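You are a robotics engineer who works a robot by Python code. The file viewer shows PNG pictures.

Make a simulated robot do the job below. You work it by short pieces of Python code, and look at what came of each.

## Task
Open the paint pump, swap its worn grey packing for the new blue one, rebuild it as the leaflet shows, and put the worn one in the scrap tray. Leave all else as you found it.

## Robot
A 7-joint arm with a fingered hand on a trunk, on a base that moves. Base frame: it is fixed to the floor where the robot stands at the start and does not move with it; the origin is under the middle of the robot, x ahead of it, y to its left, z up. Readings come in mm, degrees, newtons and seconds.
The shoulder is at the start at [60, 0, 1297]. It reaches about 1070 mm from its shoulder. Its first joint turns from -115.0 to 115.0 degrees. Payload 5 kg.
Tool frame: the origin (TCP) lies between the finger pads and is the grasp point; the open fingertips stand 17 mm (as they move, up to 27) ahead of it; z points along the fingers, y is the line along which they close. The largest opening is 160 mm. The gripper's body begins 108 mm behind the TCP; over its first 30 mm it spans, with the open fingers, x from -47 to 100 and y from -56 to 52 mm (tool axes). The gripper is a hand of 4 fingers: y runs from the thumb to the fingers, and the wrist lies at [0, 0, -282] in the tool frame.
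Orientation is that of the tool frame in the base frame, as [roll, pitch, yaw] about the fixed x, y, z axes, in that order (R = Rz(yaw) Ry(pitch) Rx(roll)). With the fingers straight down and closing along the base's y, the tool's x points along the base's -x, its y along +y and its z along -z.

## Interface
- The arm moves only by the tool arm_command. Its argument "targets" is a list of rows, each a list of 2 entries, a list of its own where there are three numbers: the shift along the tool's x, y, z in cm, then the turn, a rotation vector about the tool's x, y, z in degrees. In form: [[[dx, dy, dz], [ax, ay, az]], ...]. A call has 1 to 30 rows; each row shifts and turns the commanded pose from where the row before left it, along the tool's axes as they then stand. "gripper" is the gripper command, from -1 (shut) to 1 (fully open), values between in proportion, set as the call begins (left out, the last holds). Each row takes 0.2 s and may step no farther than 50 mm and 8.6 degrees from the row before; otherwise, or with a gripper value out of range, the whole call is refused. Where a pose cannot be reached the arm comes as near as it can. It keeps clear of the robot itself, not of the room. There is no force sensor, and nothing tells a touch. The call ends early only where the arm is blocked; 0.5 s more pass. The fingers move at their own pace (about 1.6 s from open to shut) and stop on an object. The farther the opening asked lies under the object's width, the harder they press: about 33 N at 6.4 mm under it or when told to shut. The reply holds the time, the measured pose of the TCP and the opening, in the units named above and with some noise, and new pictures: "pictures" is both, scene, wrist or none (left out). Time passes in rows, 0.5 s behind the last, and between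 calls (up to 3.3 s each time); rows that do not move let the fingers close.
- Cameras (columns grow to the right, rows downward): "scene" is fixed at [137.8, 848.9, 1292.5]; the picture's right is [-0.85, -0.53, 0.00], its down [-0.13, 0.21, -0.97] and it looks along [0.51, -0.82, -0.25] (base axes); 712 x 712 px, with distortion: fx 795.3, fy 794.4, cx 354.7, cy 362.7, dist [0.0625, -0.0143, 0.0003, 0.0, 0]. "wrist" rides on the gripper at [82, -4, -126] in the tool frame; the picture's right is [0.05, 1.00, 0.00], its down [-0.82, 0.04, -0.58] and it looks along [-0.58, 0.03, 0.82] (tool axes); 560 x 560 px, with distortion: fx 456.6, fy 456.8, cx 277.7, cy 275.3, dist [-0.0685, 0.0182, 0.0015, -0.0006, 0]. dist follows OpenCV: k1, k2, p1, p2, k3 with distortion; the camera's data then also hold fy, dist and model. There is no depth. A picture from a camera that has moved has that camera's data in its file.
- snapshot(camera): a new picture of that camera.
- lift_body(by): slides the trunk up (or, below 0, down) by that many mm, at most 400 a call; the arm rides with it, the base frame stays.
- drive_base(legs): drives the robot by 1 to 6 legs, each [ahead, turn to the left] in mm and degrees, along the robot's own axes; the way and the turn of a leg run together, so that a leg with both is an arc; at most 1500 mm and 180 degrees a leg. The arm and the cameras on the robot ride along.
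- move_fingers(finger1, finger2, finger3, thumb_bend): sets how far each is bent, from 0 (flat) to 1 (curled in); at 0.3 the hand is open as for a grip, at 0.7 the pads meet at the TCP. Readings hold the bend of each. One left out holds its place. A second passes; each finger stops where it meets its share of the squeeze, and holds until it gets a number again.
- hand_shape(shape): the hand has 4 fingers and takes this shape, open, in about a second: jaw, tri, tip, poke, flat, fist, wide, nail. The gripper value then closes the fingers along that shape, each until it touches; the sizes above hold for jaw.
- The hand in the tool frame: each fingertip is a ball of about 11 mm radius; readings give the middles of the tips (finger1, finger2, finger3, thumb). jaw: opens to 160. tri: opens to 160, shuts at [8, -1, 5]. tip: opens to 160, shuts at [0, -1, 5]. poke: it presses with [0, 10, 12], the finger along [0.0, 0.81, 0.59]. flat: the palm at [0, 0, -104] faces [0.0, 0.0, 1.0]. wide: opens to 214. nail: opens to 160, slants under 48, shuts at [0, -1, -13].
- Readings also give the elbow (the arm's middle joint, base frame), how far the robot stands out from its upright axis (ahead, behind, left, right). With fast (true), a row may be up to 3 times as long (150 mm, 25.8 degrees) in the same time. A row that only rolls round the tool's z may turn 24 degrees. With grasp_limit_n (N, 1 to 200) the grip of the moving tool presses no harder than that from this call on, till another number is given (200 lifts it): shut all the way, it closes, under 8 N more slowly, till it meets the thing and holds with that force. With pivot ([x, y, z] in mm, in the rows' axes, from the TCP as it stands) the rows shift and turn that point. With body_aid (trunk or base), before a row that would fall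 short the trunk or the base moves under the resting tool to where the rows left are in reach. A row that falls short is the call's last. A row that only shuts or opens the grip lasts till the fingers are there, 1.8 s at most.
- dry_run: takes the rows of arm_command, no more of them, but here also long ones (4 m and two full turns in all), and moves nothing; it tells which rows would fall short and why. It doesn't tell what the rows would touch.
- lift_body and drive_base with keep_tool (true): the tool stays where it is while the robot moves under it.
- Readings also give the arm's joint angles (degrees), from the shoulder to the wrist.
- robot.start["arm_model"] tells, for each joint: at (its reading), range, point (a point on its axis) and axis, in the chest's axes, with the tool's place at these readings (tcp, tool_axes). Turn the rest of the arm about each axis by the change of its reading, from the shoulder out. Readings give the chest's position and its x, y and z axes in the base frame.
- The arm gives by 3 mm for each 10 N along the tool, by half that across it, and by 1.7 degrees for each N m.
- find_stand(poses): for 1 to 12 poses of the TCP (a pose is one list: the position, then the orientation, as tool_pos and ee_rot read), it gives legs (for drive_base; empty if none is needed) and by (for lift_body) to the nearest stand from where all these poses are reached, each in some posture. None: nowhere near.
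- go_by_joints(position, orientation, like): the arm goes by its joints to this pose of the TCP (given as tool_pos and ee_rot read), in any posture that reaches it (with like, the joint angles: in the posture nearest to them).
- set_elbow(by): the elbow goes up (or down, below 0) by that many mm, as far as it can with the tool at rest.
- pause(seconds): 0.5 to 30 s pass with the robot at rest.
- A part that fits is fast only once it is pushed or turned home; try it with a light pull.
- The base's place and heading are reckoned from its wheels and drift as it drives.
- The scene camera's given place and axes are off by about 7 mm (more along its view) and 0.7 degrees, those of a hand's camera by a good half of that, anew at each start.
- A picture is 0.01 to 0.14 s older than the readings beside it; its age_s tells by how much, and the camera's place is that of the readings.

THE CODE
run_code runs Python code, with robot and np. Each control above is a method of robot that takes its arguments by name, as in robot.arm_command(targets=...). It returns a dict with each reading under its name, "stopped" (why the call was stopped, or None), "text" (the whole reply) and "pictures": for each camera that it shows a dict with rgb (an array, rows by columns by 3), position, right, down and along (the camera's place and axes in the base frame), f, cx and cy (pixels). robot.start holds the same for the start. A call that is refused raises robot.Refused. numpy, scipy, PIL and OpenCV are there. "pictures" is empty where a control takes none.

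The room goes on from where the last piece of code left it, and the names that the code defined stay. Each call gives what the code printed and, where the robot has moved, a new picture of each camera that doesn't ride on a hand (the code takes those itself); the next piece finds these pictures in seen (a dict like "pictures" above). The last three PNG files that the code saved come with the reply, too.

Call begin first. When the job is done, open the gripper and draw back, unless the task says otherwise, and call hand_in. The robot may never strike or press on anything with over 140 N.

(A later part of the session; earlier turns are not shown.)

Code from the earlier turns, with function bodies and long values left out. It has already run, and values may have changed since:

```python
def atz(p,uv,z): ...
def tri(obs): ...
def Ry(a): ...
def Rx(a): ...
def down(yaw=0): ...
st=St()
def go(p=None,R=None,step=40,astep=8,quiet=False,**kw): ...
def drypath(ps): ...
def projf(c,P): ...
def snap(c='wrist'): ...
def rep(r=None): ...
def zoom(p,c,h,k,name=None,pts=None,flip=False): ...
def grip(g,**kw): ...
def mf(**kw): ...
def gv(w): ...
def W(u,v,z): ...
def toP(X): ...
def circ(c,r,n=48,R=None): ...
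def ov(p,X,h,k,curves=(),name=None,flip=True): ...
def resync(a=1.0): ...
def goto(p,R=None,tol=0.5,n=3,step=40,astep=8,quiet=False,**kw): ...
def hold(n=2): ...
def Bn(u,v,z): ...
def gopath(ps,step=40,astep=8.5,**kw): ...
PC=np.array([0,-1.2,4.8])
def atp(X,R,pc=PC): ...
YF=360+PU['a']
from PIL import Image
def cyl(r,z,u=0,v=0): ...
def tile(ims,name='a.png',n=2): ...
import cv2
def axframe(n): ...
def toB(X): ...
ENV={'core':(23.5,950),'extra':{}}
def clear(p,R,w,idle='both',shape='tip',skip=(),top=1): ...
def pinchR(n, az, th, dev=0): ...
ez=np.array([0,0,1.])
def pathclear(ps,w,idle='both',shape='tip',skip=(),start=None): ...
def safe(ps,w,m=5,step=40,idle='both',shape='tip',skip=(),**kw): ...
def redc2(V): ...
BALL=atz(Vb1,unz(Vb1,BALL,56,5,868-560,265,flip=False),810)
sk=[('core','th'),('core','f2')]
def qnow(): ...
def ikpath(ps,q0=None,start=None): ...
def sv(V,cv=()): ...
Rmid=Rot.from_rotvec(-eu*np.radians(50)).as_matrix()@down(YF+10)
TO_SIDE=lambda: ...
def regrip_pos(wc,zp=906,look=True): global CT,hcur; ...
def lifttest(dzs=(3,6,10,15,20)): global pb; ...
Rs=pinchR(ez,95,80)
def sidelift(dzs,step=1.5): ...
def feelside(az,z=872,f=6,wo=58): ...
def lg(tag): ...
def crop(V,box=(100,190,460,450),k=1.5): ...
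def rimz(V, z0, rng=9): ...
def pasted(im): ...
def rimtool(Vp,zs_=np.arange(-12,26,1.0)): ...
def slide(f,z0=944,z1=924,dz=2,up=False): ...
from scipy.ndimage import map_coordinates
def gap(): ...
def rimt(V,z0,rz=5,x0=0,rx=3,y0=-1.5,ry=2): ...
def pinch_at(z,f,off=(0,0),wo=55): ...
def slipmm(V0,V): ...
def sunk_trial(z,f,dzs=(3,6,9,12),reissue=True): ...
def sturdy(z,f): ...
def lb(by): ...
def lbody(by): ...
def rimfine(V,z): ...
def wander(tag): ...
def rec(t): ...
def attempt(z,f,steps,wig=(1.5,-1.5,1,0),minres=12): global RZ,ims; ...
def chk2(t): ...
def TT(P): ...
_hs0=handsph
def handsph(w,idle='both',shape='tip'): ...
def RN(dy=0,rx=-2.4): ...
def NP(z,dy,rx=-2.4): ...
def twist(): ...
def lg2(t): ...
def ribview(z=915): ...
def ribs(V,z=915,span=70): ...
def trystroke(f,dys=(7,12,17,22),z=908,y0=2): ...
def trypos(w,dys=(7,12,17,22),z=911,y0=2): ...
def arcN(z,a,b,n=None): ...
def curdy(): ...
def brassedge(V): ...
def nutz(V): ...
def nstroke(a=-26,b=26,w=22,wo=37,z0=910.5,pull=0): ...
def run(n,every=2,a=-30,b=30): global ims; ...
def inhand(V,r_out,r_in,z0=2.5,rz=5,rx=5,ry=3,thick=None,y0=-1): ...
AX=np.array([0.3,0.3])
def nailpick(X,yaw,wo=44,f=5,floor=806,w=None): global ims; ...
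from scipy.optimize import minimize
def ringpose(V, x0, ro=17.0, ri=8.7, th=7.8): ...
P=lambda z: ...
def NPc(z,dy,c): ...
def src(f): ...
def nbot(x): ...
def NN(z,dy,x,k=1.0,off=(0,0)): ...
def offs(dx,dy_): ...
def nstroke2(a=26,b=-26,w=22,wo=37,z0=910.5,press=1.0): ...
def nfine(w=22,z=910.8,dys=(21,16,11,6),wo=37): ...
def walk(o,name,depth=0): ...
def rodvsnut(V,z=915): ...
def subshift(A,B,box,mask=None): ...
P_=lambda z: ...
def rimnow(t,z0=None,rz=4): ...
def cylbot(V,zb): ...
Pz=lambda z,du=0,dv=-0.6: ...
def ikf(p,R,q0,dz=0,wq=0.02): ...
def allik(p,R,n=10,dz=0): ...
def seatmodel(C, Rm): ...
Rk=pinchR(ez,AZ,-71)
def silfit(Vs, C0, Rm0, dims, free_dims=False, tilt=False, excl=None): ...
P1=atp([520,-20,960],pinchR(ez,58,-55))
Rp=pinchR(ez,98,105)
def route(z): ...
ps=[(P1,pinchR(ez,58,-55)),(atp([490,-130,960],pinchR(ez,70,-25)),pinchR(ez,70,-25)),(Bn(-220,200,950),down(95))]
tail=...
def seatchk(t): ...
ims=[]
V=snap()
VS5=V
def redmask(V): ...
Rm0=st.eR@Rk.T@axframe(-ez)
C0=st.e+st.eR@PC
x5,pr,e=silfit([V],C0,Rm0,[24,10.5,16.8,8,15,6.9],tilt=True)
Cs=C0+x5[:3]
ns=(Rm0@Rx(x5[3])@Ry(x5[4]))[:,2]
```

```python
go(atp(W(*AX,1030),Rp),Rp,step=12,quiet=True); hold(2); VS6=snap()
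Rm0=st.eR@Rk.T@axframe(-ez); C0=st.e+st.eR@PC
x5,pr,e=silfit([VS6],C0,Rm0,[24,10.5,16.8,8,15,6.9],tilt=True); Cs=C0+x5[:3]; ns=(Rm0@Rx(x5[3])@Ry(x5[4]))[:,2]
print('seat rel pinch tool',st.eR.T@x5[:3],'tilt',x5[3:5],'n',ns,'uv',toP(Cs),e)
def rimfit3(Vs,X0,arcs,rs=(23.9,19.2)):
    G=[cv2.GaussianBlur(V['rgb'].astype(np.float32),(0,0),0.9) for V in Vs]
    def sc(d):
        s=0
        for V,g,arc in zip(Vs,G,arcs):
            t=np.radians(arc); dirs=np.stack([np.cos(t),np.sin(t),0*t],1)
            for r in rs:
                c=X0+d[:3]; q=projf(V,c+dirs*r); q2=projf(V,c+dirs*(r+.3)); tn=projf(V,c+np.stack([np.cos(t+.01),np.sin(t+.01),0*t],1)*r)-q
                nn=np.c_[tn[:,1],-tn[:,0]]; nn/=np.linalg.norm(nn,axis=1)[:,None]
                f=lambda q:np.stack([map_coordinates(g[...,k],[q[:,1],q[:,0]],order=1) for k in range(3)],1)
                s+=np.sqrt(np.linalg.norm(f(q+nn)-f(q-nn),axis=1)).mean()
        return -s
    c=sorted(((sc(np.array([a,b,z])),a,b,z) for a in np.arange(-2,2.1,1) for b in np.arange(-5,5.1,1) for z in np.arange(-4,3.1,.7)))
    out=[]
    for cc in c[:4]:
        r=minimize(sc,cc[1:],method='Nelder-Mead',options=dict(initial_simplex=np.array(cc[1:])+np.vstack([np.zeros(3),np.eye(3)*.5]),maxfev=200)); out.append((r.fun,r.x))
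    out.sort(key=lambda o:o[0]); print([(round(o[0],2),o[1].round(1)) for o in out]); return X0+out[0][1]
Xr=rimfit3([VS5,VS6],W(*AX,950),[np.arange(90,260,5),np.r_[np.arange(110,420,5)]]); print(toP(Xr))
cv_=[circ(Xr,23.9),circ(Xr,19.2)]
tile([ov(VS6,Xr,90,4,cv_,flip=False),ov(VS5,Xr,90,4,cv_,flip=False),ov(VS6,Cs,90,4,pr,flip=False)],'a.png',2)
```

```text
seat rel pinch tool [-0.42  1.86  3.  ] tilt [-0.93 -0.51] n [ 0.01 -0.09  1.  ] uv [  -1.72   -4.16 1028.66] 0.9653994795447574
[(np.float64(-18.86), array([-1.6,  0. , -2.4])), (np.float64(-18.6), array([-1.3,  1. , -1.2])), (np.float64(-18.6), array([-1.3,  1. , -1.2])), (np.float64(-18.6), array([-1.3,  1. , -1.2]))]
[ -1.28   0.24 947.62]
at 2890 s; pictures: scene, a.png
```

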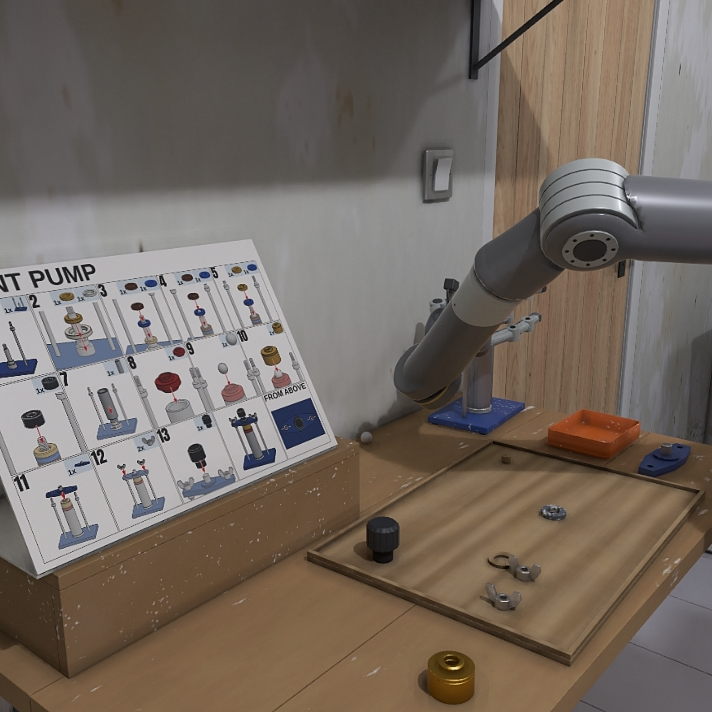

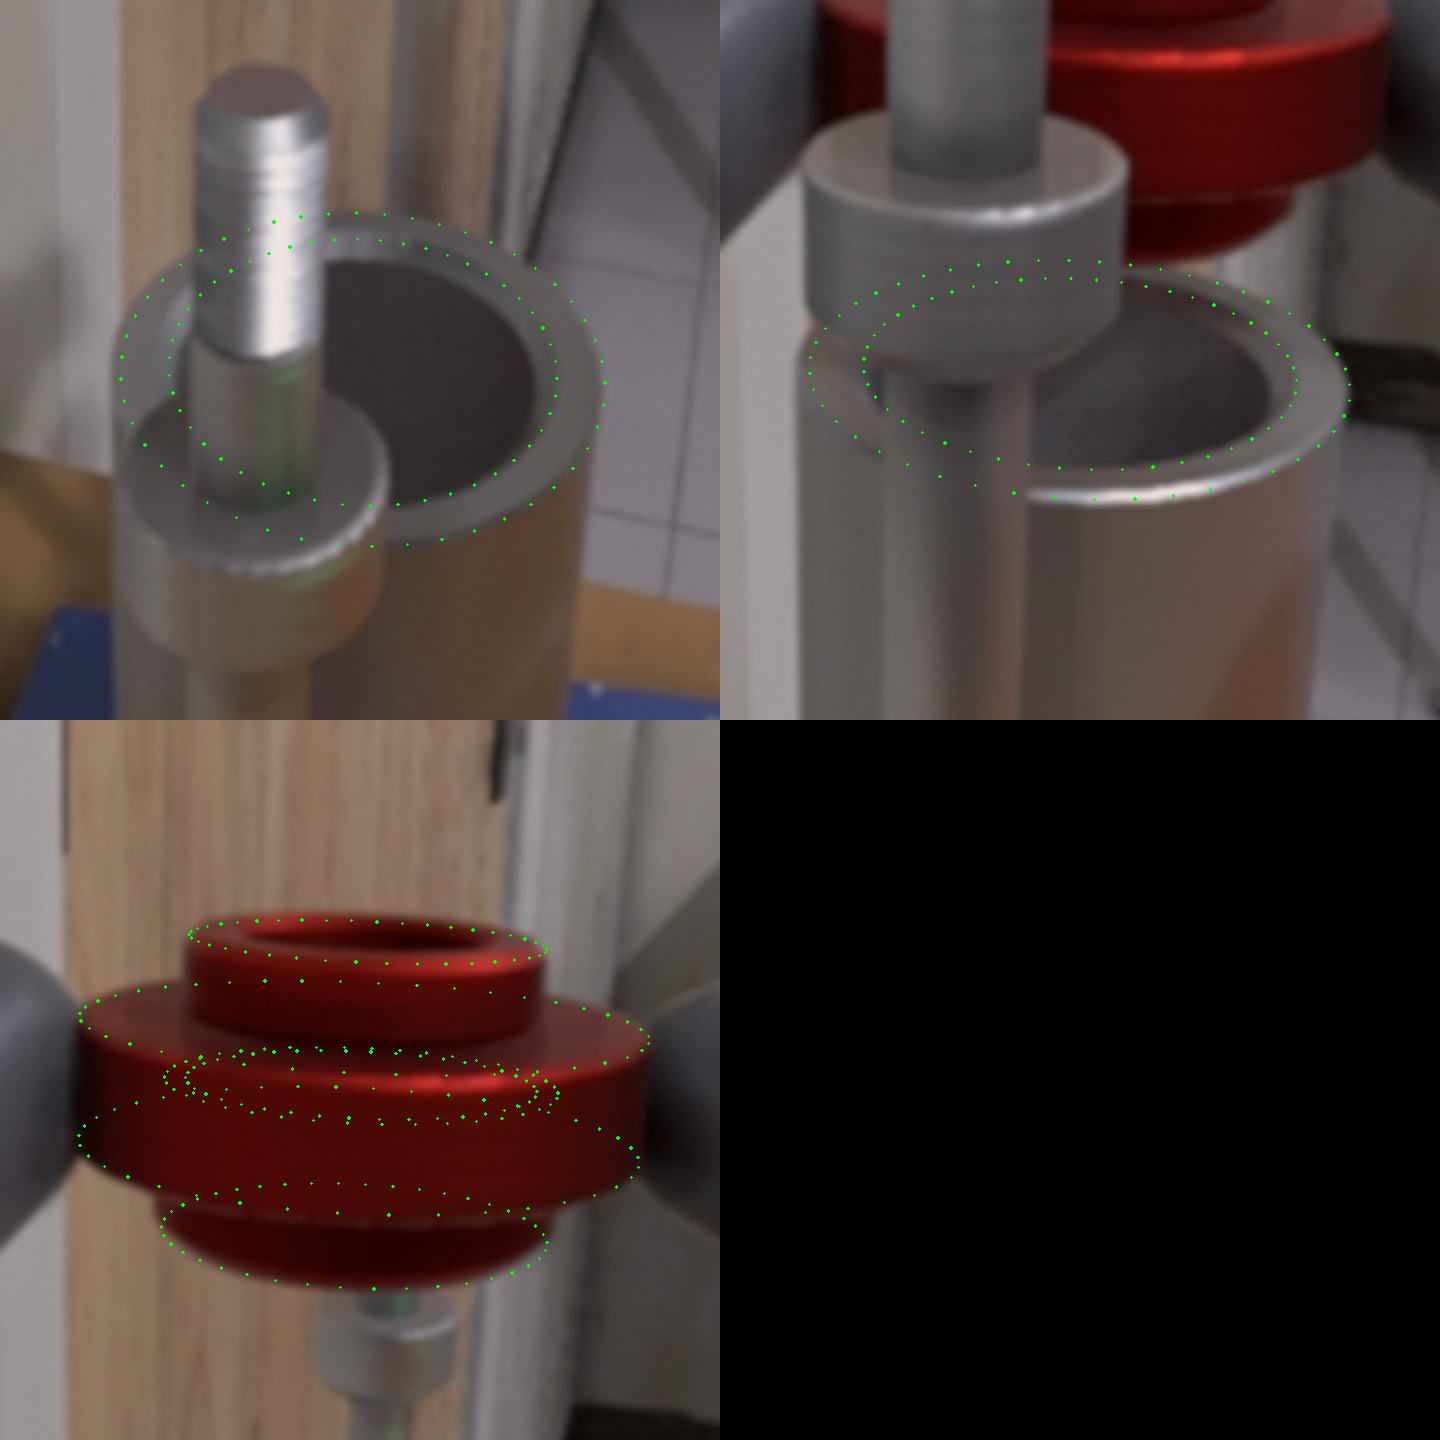

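```python
Rp=pinchR(ez,98,106)
n_t=Rk.T@(-ez); n_t=st.eR.T@ns; c_t=np.array([-0.3,0.6,5.6]); b_t=c_t-n_t*13
def SP(zc,du=0,dv=0):
    p=atp(W(-0.7+du,0.5+dv,0),Rp,b_t); p[2]=zc-(Rp@c_t)[2]; return p,Rp
print(Rp@n_t, clear(*SP(953),44,skip=sk,top=3))
ims=[]
go(*SP(990),step=12,quiet=True); goto(*SP(966),step=8,quiet=True,tol=0.35,n=4); print(st.e-SP(966)[0])
off=st.p-SP(966)[0]
def look(t):
    V=snap(); print(t,'zc %.1f'%(st.e+st.eR@c_t)[2],'err',np.round(st.e-SP((st.e+st.eR@c_t)[2])[0],1)[:2],'e-p',np.round(st.e-st.p,1),'g %.1f'%gap()); ims.append(crop(V,(200,190,390,370),3)); return V
look('966')
for z in (962,959):
    go(SP(z)[0]+off,Rp,step=3,quiet=True); look(z)
    if (st.e-st.p)[2]>1.8: break
tile(ims,'a.png',3)
```

```text
[ 0.01 -0.07  1.  ] [(18.1, 'bench', 'wrist'), (20.8, 'tray', 'wrist'), (28.2, 'rodL', 'th_hub')]
trunk z 1179.7 -> 1168.6
[0.19 0.88 0.92]
966 zc 966.9 err [0.2 0.9] e-p [0.2 0.9 0.9] g 42.9
962 zc 962.7 err [0.2 0.8] e-p [0.2 0.8 0.7] g 42.9
959 zc 960.5 err [0.5 1.3] e-p [0.5 1.3 1.5] g 42.9
at 2895 s; pictures: scene, a.png
```

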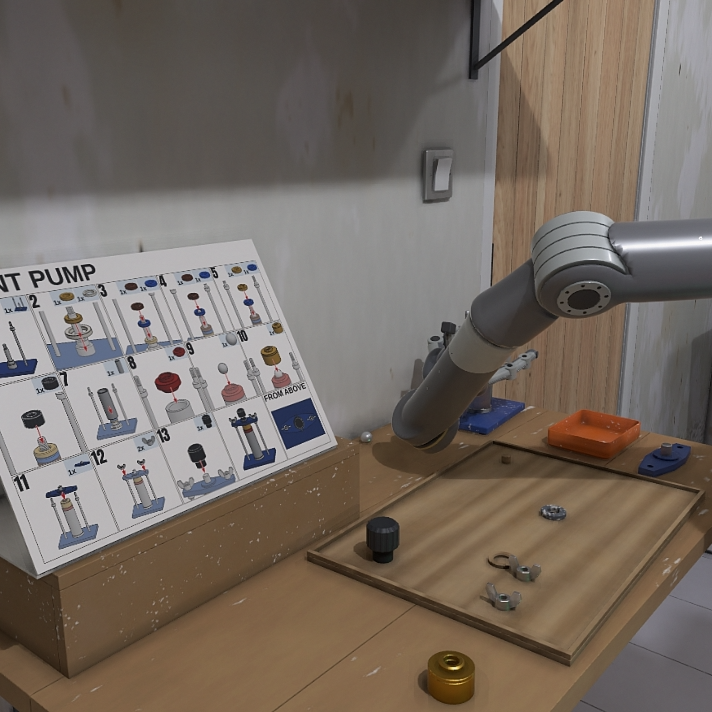

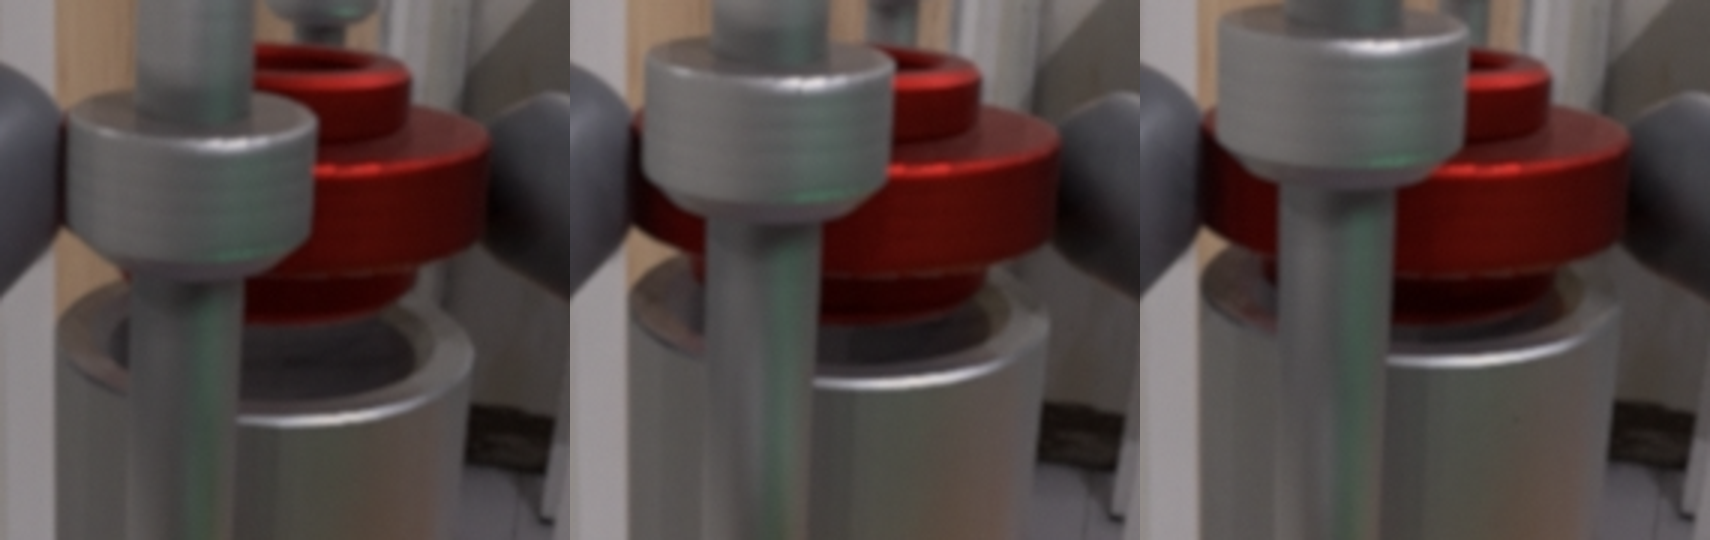

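```python
ims=[]
go(SP(959.5,0,1.5)[0]+off,Rp,quiet=True); look('shift')
for z in (957,955,953):
    go(SP(z,0,1.5)[0]+off,Rp,step=3,quiet=True); look(z)
    if (st.e-st.p)[2]>2.2: break
tile(ims,'a.png',2)
```

```text
shift zc 959.8 err [1.3 3.2] e-p [1.2 1.7 0.3] g 42.9
957 zc 957.3 err [0.9 2.9] e-p [0.8 1.4 0.3] g 42.9
955 zc 956.1 err [0.4 2. ] e-p [0.3 0.5 1.1] g 42.9
953 zc 954.1 err [0.9 3. ] e-p [0.8 1.5 1.1] g 42.9
at 2897 s; pictures: scene, a.png
```

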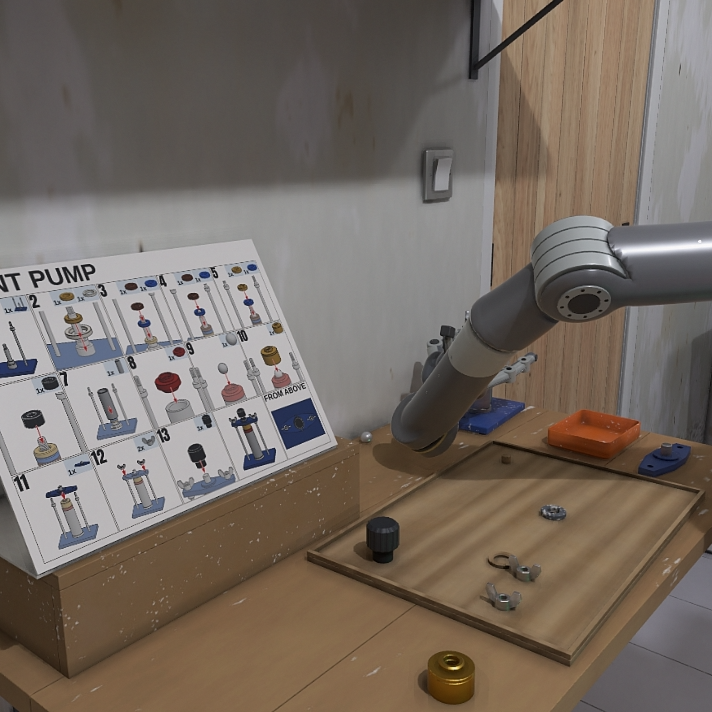

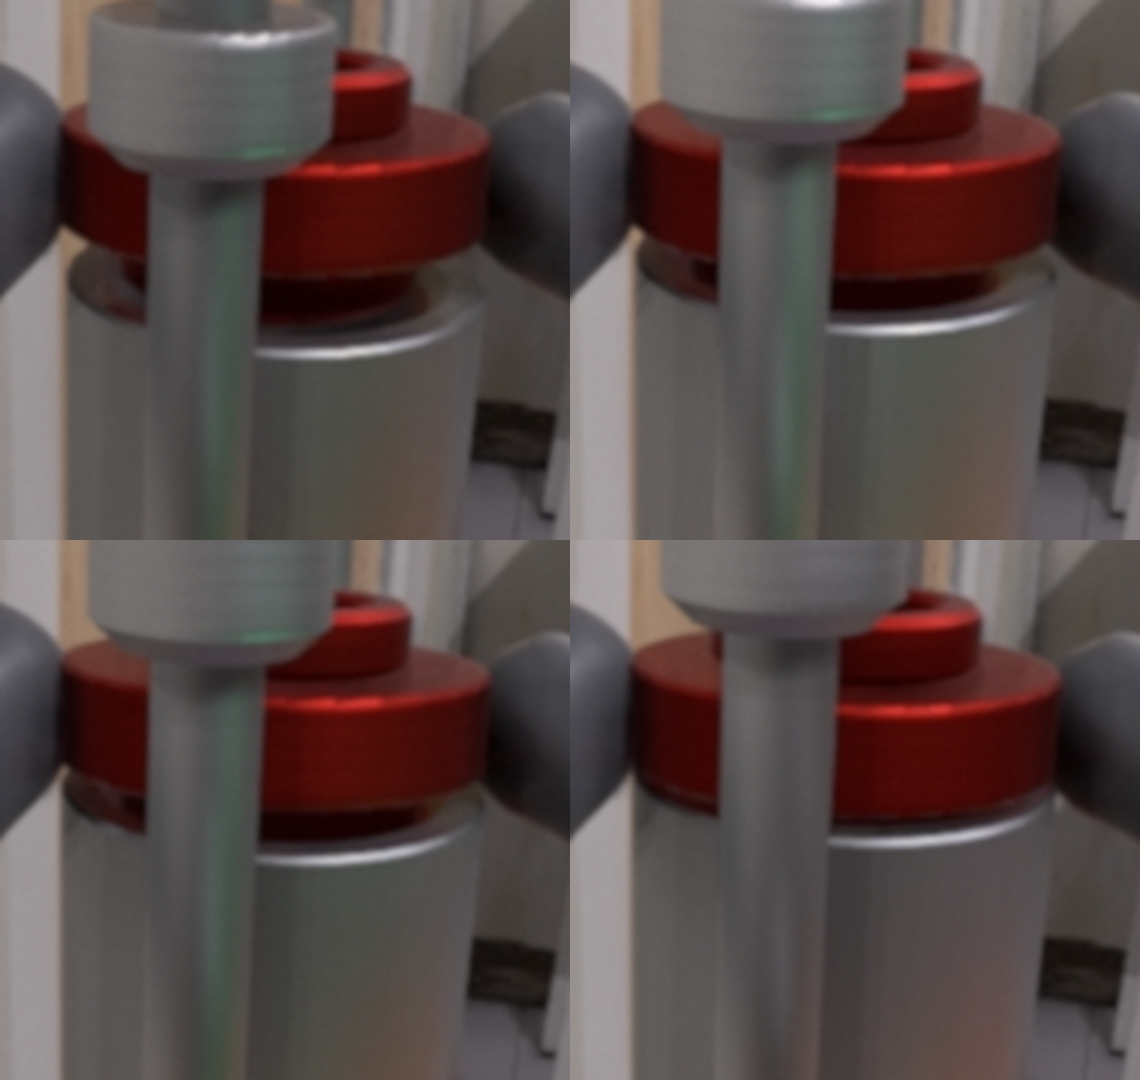

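```python
ims=[]
go(SP(951.8,0,1.0)[0]+off,Rp,quiet=True); look('down')
grip(gv(52),grasp_limit_n=200); look('52'); grip(gv(58)); look('58')
ENV['core']=(24,967)
pu=st.p.copy()
print(pathclear([(pu+ez*100,Rp)],58,skip=sk))
go(pu+ez*30,Rp,step=8,quiet=True); V=snap(); ims.append(crop(V,(200,250,390,430),3))
go(pu+ez*100,Rp,step=15,quiet=True); rep()
tile(ims,'a.png',2)
```

```text
down zc 953.0 err [1.4 1.8] e-p [1.3 0.8 1.2] g 42.9
52 zc 952.8 err [1.4 2.2] e-p [1.4 1.2 1. ] g 53.3
58 zc 952.8 err [1.5 2.2] e-p [1.5 1.2 1. ] g 58.1
[(16.9, 'bench', 'wrist')]
trunk z 1168.6 -> 1174.9
t 2902.7 est [ 686.58 -471.91 1051.52] err [1.56 0.52 0.97] [-0.03  0.09  0.37] w 57.6 q [-40.1, 77.3, -42.5, 82.7, -91.3, 89.7, -151.5] elbz 1229.9
at 2903 s; pictures: scene, a.png
```

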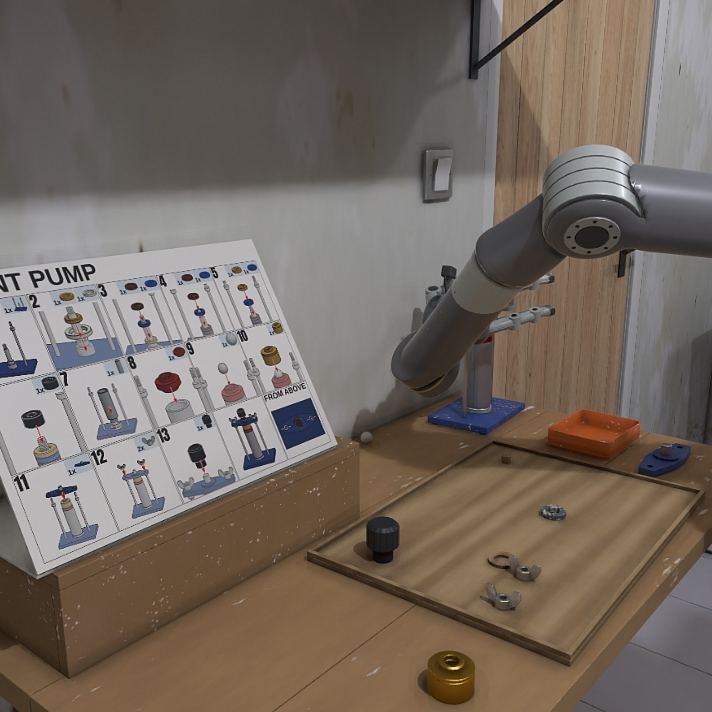

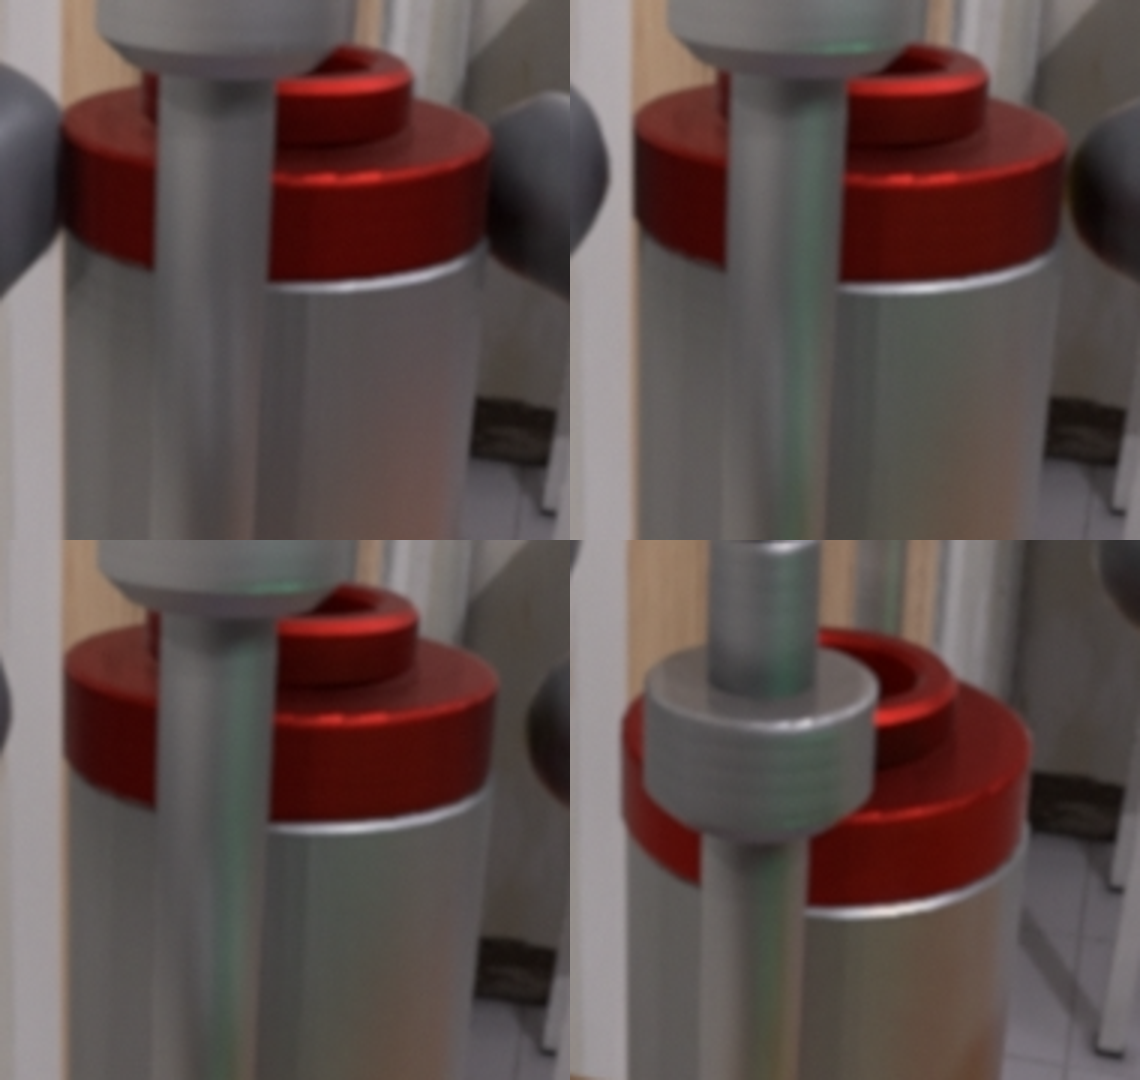

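```python
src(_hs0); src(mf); print(BALL, toB(np.array(BALL)))
back_=[(atp(W(-30,105,1050),pinchR(ez,98,95)),pinchR(ez,98,95)),(Bn(-100,120,1020),Rs),(Bn(-135,135,1020),Rmid),(Bn(-150,190,990),down(YF))]
safe(back_,58,m=8,step=30)
grip(gv(32),grasp_limit_n=200); print(st.last['fingertips'])
```

```text
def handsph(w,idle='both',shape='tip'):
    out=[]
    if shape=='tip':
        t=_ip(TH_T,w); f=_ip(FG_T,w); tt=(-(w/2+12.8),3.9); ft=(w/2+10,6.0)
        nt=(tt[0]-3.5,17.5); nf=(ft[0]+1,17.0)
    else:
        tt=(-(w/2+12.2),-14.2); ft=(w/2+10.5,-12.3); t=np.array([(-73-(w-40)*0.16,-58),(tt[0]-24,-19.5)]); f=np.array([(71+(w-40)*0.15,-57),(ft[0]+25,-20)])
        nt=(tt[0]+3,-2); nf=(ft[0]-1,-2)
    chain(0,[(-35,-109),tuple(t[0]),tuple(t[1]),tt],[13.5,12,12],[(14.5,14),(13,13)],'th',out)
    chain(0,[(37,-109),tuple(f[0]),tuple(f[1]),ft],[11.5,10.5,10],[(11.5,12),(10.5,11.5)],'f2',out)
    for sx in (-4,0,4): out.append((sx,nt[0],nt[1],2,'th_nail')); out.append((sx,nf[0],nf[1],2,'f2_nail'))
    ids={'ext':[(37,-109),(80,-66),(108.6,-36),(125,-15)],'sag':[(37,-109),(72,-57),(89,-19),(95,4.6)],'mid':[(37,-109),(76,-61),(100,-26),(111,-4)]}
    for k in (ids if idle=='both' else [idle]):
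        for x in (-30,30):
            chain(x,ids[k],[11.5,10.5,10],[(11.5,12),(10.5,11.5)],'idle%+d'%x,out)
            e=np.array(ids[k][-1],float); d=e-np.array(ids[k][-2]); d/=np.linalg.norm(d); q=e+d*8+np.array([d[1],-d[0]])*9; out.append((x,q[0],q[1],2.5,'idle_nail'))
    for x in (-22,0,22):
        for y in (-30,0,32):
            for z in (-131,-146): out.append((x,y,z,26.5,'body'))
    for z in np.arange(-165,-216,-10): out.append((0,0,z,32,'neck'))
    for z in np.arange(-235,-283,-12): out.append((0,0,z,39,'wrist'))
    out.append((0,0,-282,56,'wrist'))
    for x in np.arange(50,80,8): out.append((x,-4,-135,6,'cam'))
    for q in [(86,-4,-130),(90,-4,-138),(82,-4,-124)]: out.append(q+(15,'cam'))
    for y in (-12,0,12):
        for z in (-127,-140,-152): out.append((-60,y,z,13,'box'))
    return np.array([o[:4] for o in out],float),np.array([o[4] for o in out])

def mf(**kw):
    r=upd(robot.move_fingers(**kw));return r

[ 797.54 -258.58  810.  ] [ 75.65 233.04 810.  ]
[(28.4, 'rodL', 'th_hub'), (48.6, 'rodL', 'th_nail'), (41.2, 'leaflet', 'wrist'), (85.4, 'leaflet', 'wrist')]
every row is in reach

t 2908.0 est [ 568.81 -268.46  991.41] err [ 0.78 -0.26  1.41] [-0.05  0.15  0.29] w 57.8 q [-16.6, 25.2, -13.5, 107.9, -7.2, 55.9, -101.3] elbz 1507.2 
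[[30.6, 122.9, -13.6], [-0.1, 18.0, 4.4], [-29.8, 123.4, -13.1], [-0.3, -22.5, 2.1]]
at 2909 s; pictures: scene
```

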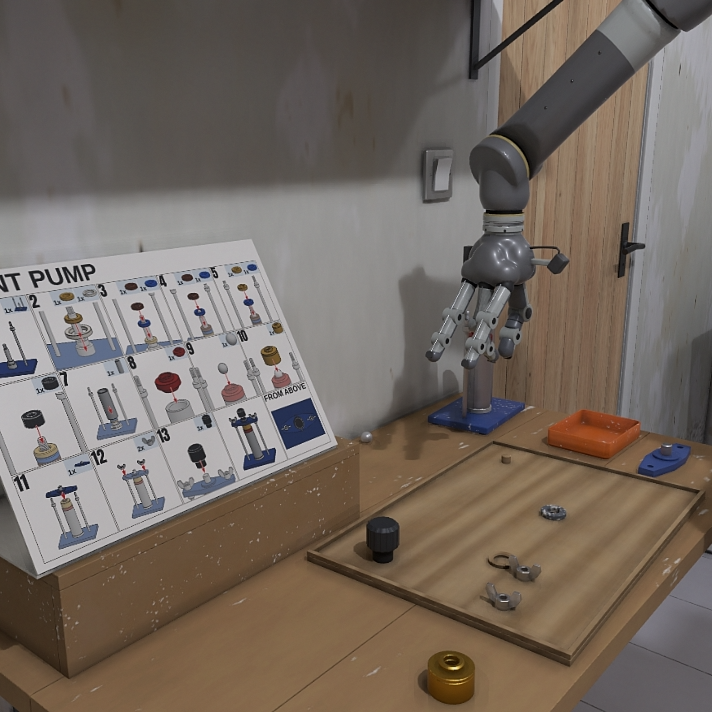

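```python
hold(3); lg2('hold'); print(st.last['fingertips'])
XB=np.array(BALL,float); skb=[('ball','th'),('ball','f2')]
def ballsearch(shape,pc,azs,ths,devs,w=32):
    o=[]
    for az in azs:
        for th in ths:
            for dv in devs:
                R=pinchR(ez,az,th,dv)@(Rx(-2.0) if shape=='tip' else Rx(2.4))
                for h in np.arange(0,8,0.5):
                    p=atp(XB+ez*h,R,pc)
                    Sp,lab=handsph(w,'ext',shape); X=p+Sp[:,:3]@R.T; act=np.array([l[:2] in('th','f2') for l in lab])
                    zb=(X[:,2]-Sp[:,3]-800)
                    if zb[act].min()>-0.3: break
                cw=clear(p,R,w,'both',shape,skip=skb+[('bench','')])
                o.append((min(cw[0],zb[~act].min()+3,12)-h*2,az,th,dv,h,cw,round(zb[~act].min(),1)))
    o.sort(reverse=True); return o
for shape,pc in (('tip',np.array([0,-1.2,4.8])),('nail',np.array([0,-0.8,-13.2]))):
    o=ballsearch(shape,pc,range(-10,31,5),(-20,-25,-30,-35,-40,-50),(-5,0,5))
    print(shape); [print('  ',r) for r in o[:6]]
```

```text
hold     t2909.9 w31.3 g32.7 c0.7 e-p [-0.5 -0.2 -1.3] twist 0.32
[[30.1, 124.0, -15.0], [-0.6, 27.0, 6.3], [-30.9, 122.7, -12.8], [-0.2, -27.7, 4.2]]
tip
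   (np.float64(-1.4000000000000004), 5, -20, 5, np.float64(5.0), (8.6, 'wall', 'th_tip'), np.float64(11.5))
   (np.float64(-1.5), 5, -25, 5, np.float64(5.0), (8.5, 'wall', 'th_tip'), np.float64(8.1))
   (np.float64(-2.2), 0, -25, 5, np.float64(5.0), (7.8, 'wall', 'idle-30_tip'), np.float64(8.1))
   (np.float64(-2.3925577563170464), 0, -30, 5, np.float64(5.0), (9.6, 'wall', 'idle-30_tip'), np.float64(4.6))
   (np.float64(-2.5), 5, -30, 5, np.float64(5.0), (7.5, 'wall', 'th_nail'), np.float64(4.6))
   (np.float64(-3.5999999999999996), 0, -40, 0, np.float64(6.0), (8.4, 'wall', 'th_nail'), np.float64(9.3))
nail
   (np.float64(-9.569157582355501), 5, -20, 0, np.float64(4.0), (0.9, 'wall', 'th_hub'), np.float64(-4.6))
   (np.float64(-10.5), 5, -30, -5, np.float64(6.0), (1.5, 'wall', 'th_hub'), np.float64(3.6))
   (np.float64(-10.6), 0, -20, 0, np.float64(4.0), (-2.6, 'wall', 'idle-30_tip'), np.float64(-4.6))
   (np.float64(-10.9), 5, -25, -5, np.float64(6.0), (1.1, 'wall', 'th_hub'), np.float64(6.0))
   (np.float64(-11.1), 5, -20, -5, np.float64(6.0), (0.9, 'wall', 'th_hub'), np.float64(8.4))
   (np.float64(-11.1), 5, -35, -5, np.float64(6.5), (1.9, 'wall', 'th_hub'), np.float64(1.8))
at 2910 s; pictures: scene
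```

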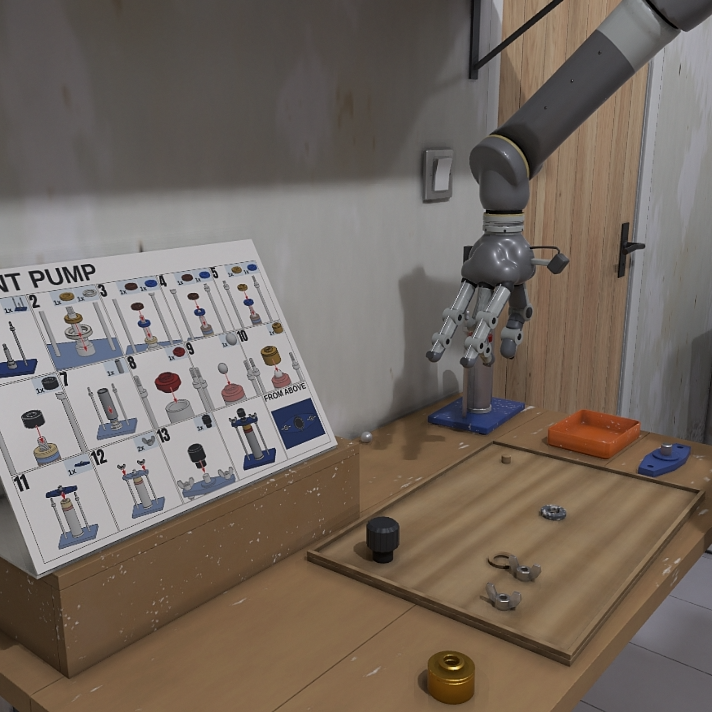

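```python
Rb=pinchR(ez,3,-26,4)@Rx(-2.0)
ps=[(atp(XB+np.array([-70,10,120]),Rb),Rb),(atp(XB+np.array([-35,5,55]),Rb),Rb)]
ikpath(ps+[(atp(XB+ez*5,Rb),Rb)]); safe(ps,32,m=8,step=25); hold(2); VB1=snap()
go(atp(XB+np.array([-8,0,32]),Rb),Rb,step=12,quiet=True); hold(2); VB2=snap(); rep()
def ballfit(V,X0,rng=8):
    g=cv2.GaussianBlur(V['rgb'].astype(np.float32),(0,0),0.8); q=projf(V,X0[None])[0]; d=np.linalg.norm(X0-np.array(V['position'])); r0=V['f']*10/d
    t=np.radians(np.arange(0,360,5)); D=np.c_[np.cos(t),np.sin(t)]
    def sc(x):
        f=lambda r:np.stack([map_coordinates(g[...,k],[x[1]+D[:,1]*r,x[0]+D[:,0]*r],order=1) for k in range(3)],1)
        a,b=f(x[2]+.9),f(x[2]-.9); ch=lambda v:(v[:,0]-v[:,2])/(v.sum(1)+30)*300
        return -(np.sqrt(np.linalg.norm(a-b,axis=1))+np.sqrt(np.clip(ch(a)-ch(b),0,None))).mean()
    k=rng*r0/10
    c=sorted((sc((q[0]+a,q[1]+b,r0*s)),q[0]+a,q[1]+b,r0*s) for a in np.arange(-k,k,1.5) for b in np.arange(-k,k,1.5) for s in (0.95,1.03))
    r=minimize(sc,c[0][1:],method='Nelder-Mead',options=dict(initial_simplex=np.array(c[0][1:])+np.vstack([np.zeros(3),np.eye(3)]))); return r.x
b1,b2=ballfit(VB1,XB),ballfit(VB2,XB); print(b1,b2)
X3,e=tri([(VB1,b1[:2]),(VB2,b2[:2])]); print(X3,e,[atz(V_,b[:2],810) for V_,b in((VB1,b1),(VB2,b2))],[b[2]*np.linalg.norm(XB-np.array(V_['position']))/V_['f'] for V_,b in((VB1,b1),(VB2,b2))])
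t=np.radians(np.arange(0,360,10)); D=np.c_[np.cos(t),np.sin(t)]
tile([Image.fromarray(VB2['rgb']),zoom(VB1,b1[:2],50,5,pts=b1[:2]+D*b1[2]),zoom(VB2,b2[:2],50,5,pts=b2[:2]+D*b2[2])],'a.png',3)
```

```text
[ -17.   37.  -13.  103.   30.   20. -129.] err 0.0 q7 -129.0 -101.0
[ -16.   48.  -13.   95.   40.   18. -138.] err 0.0 q7 -138.0 -129.0
[ -15.   57.  -13.   86.   42.   19. -139.] err 0.0 q7 -139.0 -138.0
[(80.0, 'wall', 'th_nail'), (40.9, 'ball', 'th_nail')]
every row is in reach

t 2912.4 est [ 758.45 -252.51  872.89] err [-1.89  0.05  3.58] [ 0.07 -0.01  0.26] w 31.3 q [-5.3, 46.4, 1.0, 95.8, 5.6, 14.0, -107.9] elbz 1410.0 
trunk z 1174.5 -> 1178.0
t 2914.3 est [ 786.64 -256.97  848.58] err [-0.7   0.59  2.27] [ 0.12 -0.07  0.34] w 31.3 q [-5.6, 52.3, 0.1, 88.8, 7.7, 15.4, -110.7] elbz 1383.3 
[270.54 184.87  21.09] [289.48 185.84  26.15]
[ 805.65 -254.58  801.88] [0.1, 0.1] [array([ 795.99, -255.45,  810.  ]), array([ 796.41, -255.93,  810.  ])] [np.float64(10.065791120101206), np.float64(10.379301032111169)]
at 2914 s; pictures: scene, a.png
```

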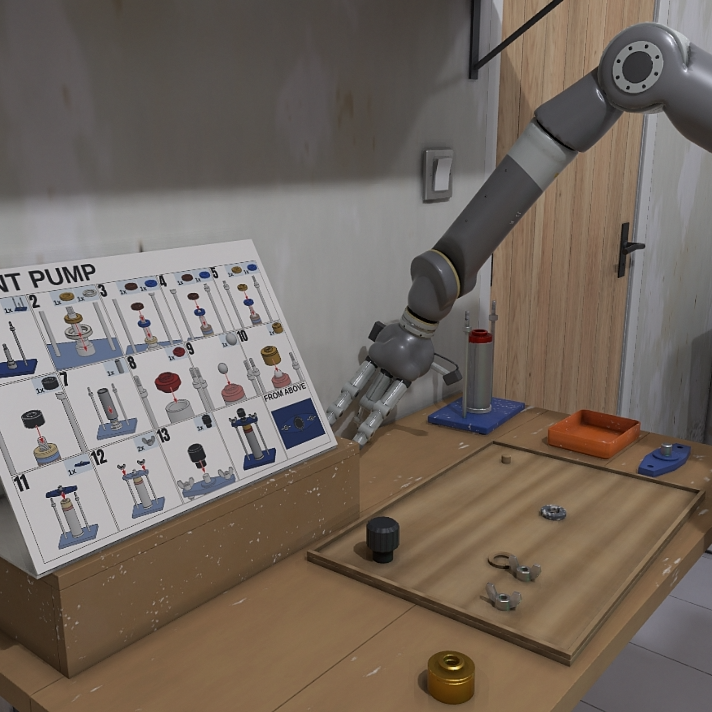

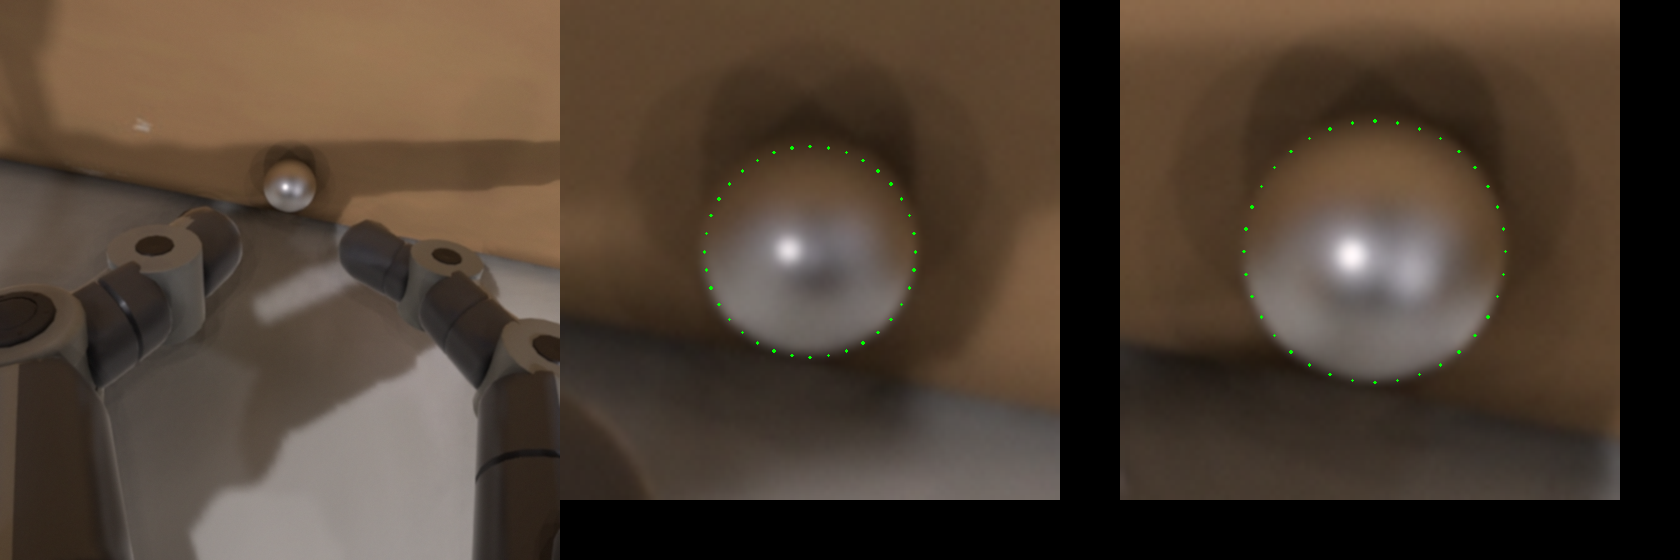

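```python
XB=np.array([796.3,-255.9,810.]); ENV['extra']['ball']=((XB[0],XB[1]),10,800,820)
goto(atp(XB+ez*18,Rb),Rb,step=8,quiet=True,tol=0.4); VB3=snap(); b3=ballfit(VB3,XB,4); print(atz(VB3,b3[:2],810),b3[2]*np.linalg.norm(XB-np.array(VB3['position']))/VB3['f'])
goto(atp(XB+ez*8,Rb),Rb,step=5,quiet=True,tol=0.4); lg2('h8'); VB4=snap(); b4=ballfit(VB4,XB,4); print(atz(VB4,b4[:2],810),b4[2]*np.linalg.norm(XB-np.array(VB4['position']))/VB4['f'])
print(tri([(VB1,b1[:2]),(VB2,b2[:2]),(VB3,b3[:2]),(VB4,b4[:2])]))
T=np.array(st.last['fingertips']); print(st.e+T@st.eR.T-XB)
S_=snap('scene')
tile([crop(VB4,(150,150,430,330),3),zoom(VB4,b4[:2],50,5,pts=b4[:2]+D*b4[2]),crop(S_,(310,370,430,470),5)],'a.png',2)
```

```text
[ 797.11 -256.4   810.  ] 10.271525549368391
h8       t2919.0 w31.3 g34.0 c0.0 e-p [1.4 0.1 0.7] twist 0.36
[ 796.47 -256.2   810.  ] 10.273635855247578
(array([ 796.72, -255.97,  809.82]), [0.7, 0.1, 0.6, 0.2])
[[-48.11 121.43  11.36]
 [ -2.41  28.24   5.68]
 [  7.57 125.28  36.1 ]
 [  1.27 -27.66   8.08]]
at 2919 s; pictures: scene, a.png
```

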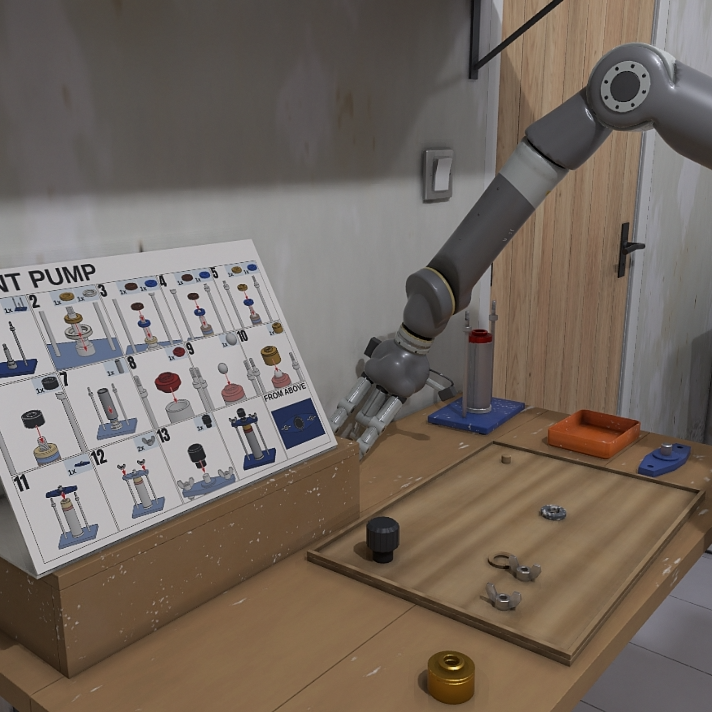

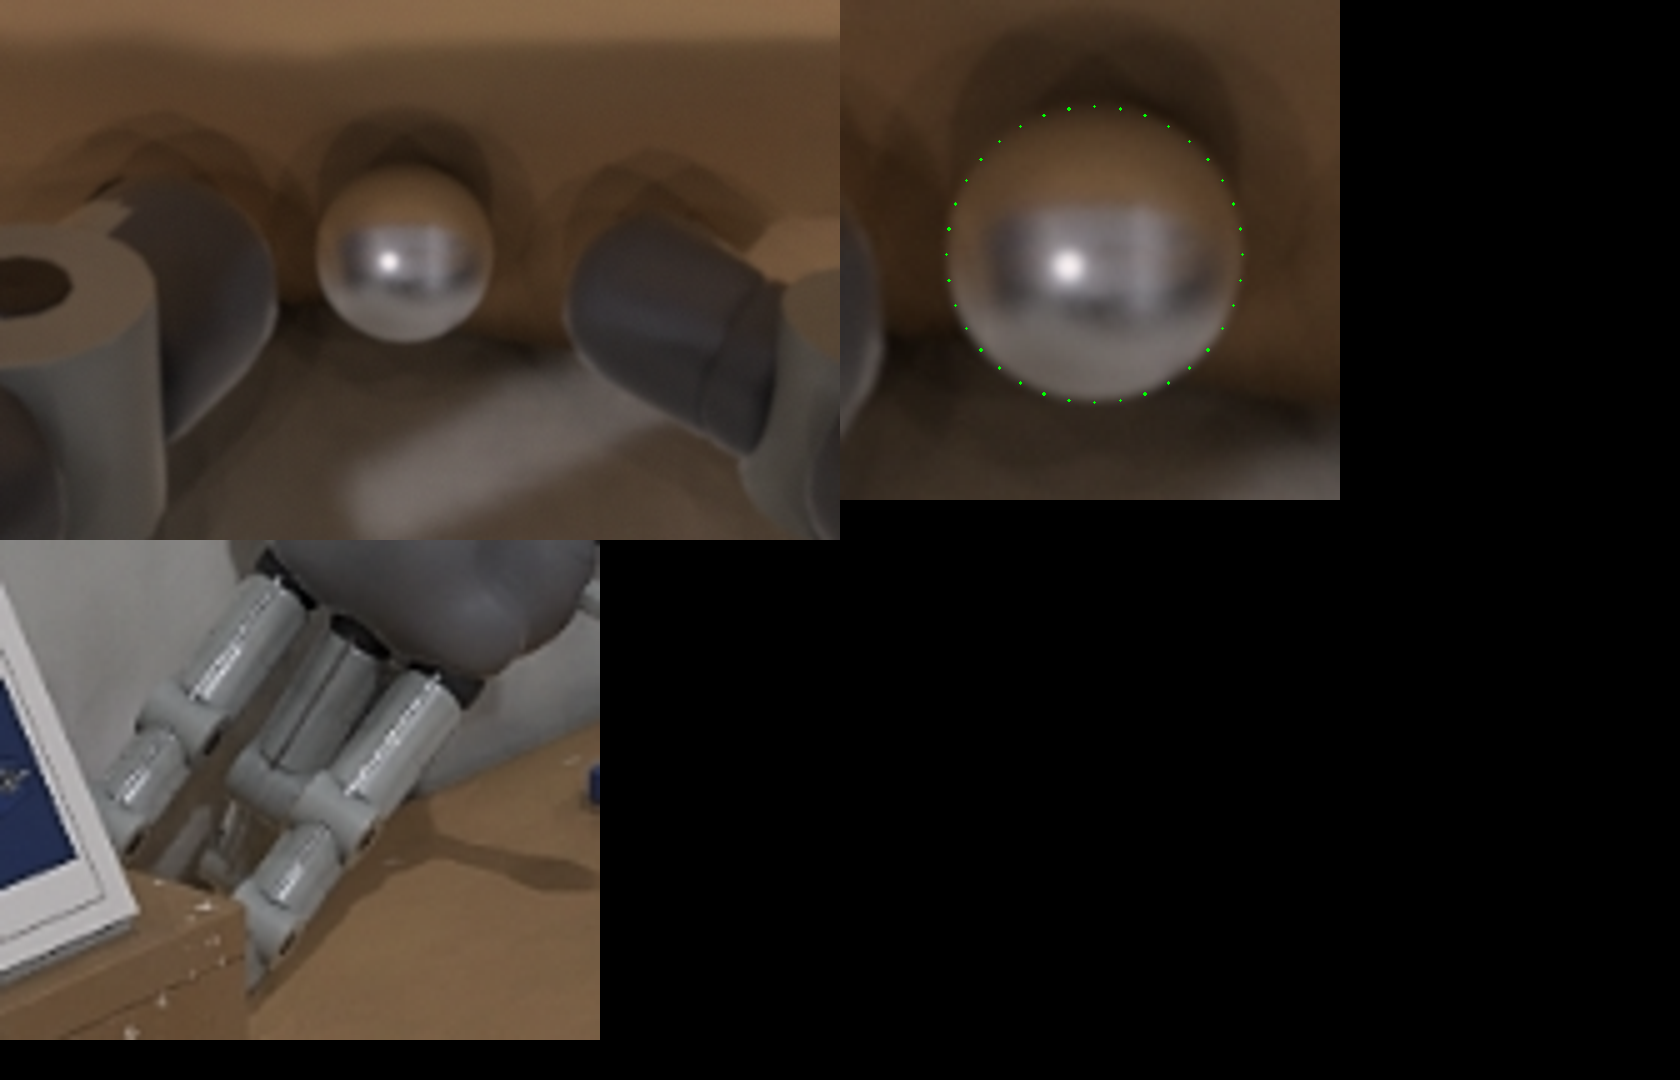

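```python
XB=np.array([796.7,-256.0,810.]); ims=[]
def tipsrel():
    T=np.array(st.last['fingertips']); return np.round(st.e+T[[1,3]]@st.eR.T-XB,1).tolist()
base_=st.p+np.array([1.0,-1.4,0])
for dz in (-1.5,-3,-4.2):
    go(base_+ez*dz,Rb,quiet=True); lg2('dz%.1f'%dz); print('    ',tipsrel(),np.round(st.e-st.p,1))
    if (st.e-st.p)[2]>0.8: break
ims.append(crop(snap(),(150,150,430,330),2.5))
grip(gv(26),grasp_limit_n=200); lg2('26'); print('    ',tipsrel()); ims.append(crop(snap(),(150,150,430,330),2.5))
tile(ims,'a.png',2)
```

```text
dz-1.5   t2919.7 w31.5 g32.3 c0.8 e-p [ 0.1  0.1 -0. ] twist 0.34
     [[-0.9, 27.0, 5.4], [2.9, -27.1, 6.9]] [-0.1  0.1  0. ]
dz-3.0   t2920.2 w31.5 g32.3 c0.8 e-p [-0.3 -1.  -0.7] twist 0.27
     [[-0.7, 25.9, 4.6], [3.0, -28.3, 6.3]] [ 0.  -1.   0.8]
dz-4.2   t2920.5 w32.6 g31.6 c0.5 e-p [-1.8 -0.1 -1.9] twist 0.31
     [[-0.4, 26.1, 4.5], [3.8, -27.3, 6.9]] [ 0.8 -0.   2.6]
26       t2921.4 w23.1 g11.7 c-2.8 e-p [-0.8 -1.2 -0.9] twist 0.31
     [[-1.0, 11.7, 6.0], [1.8, -21.9, 8.4]]
at 2921 s; pictures: scene, a.png
```

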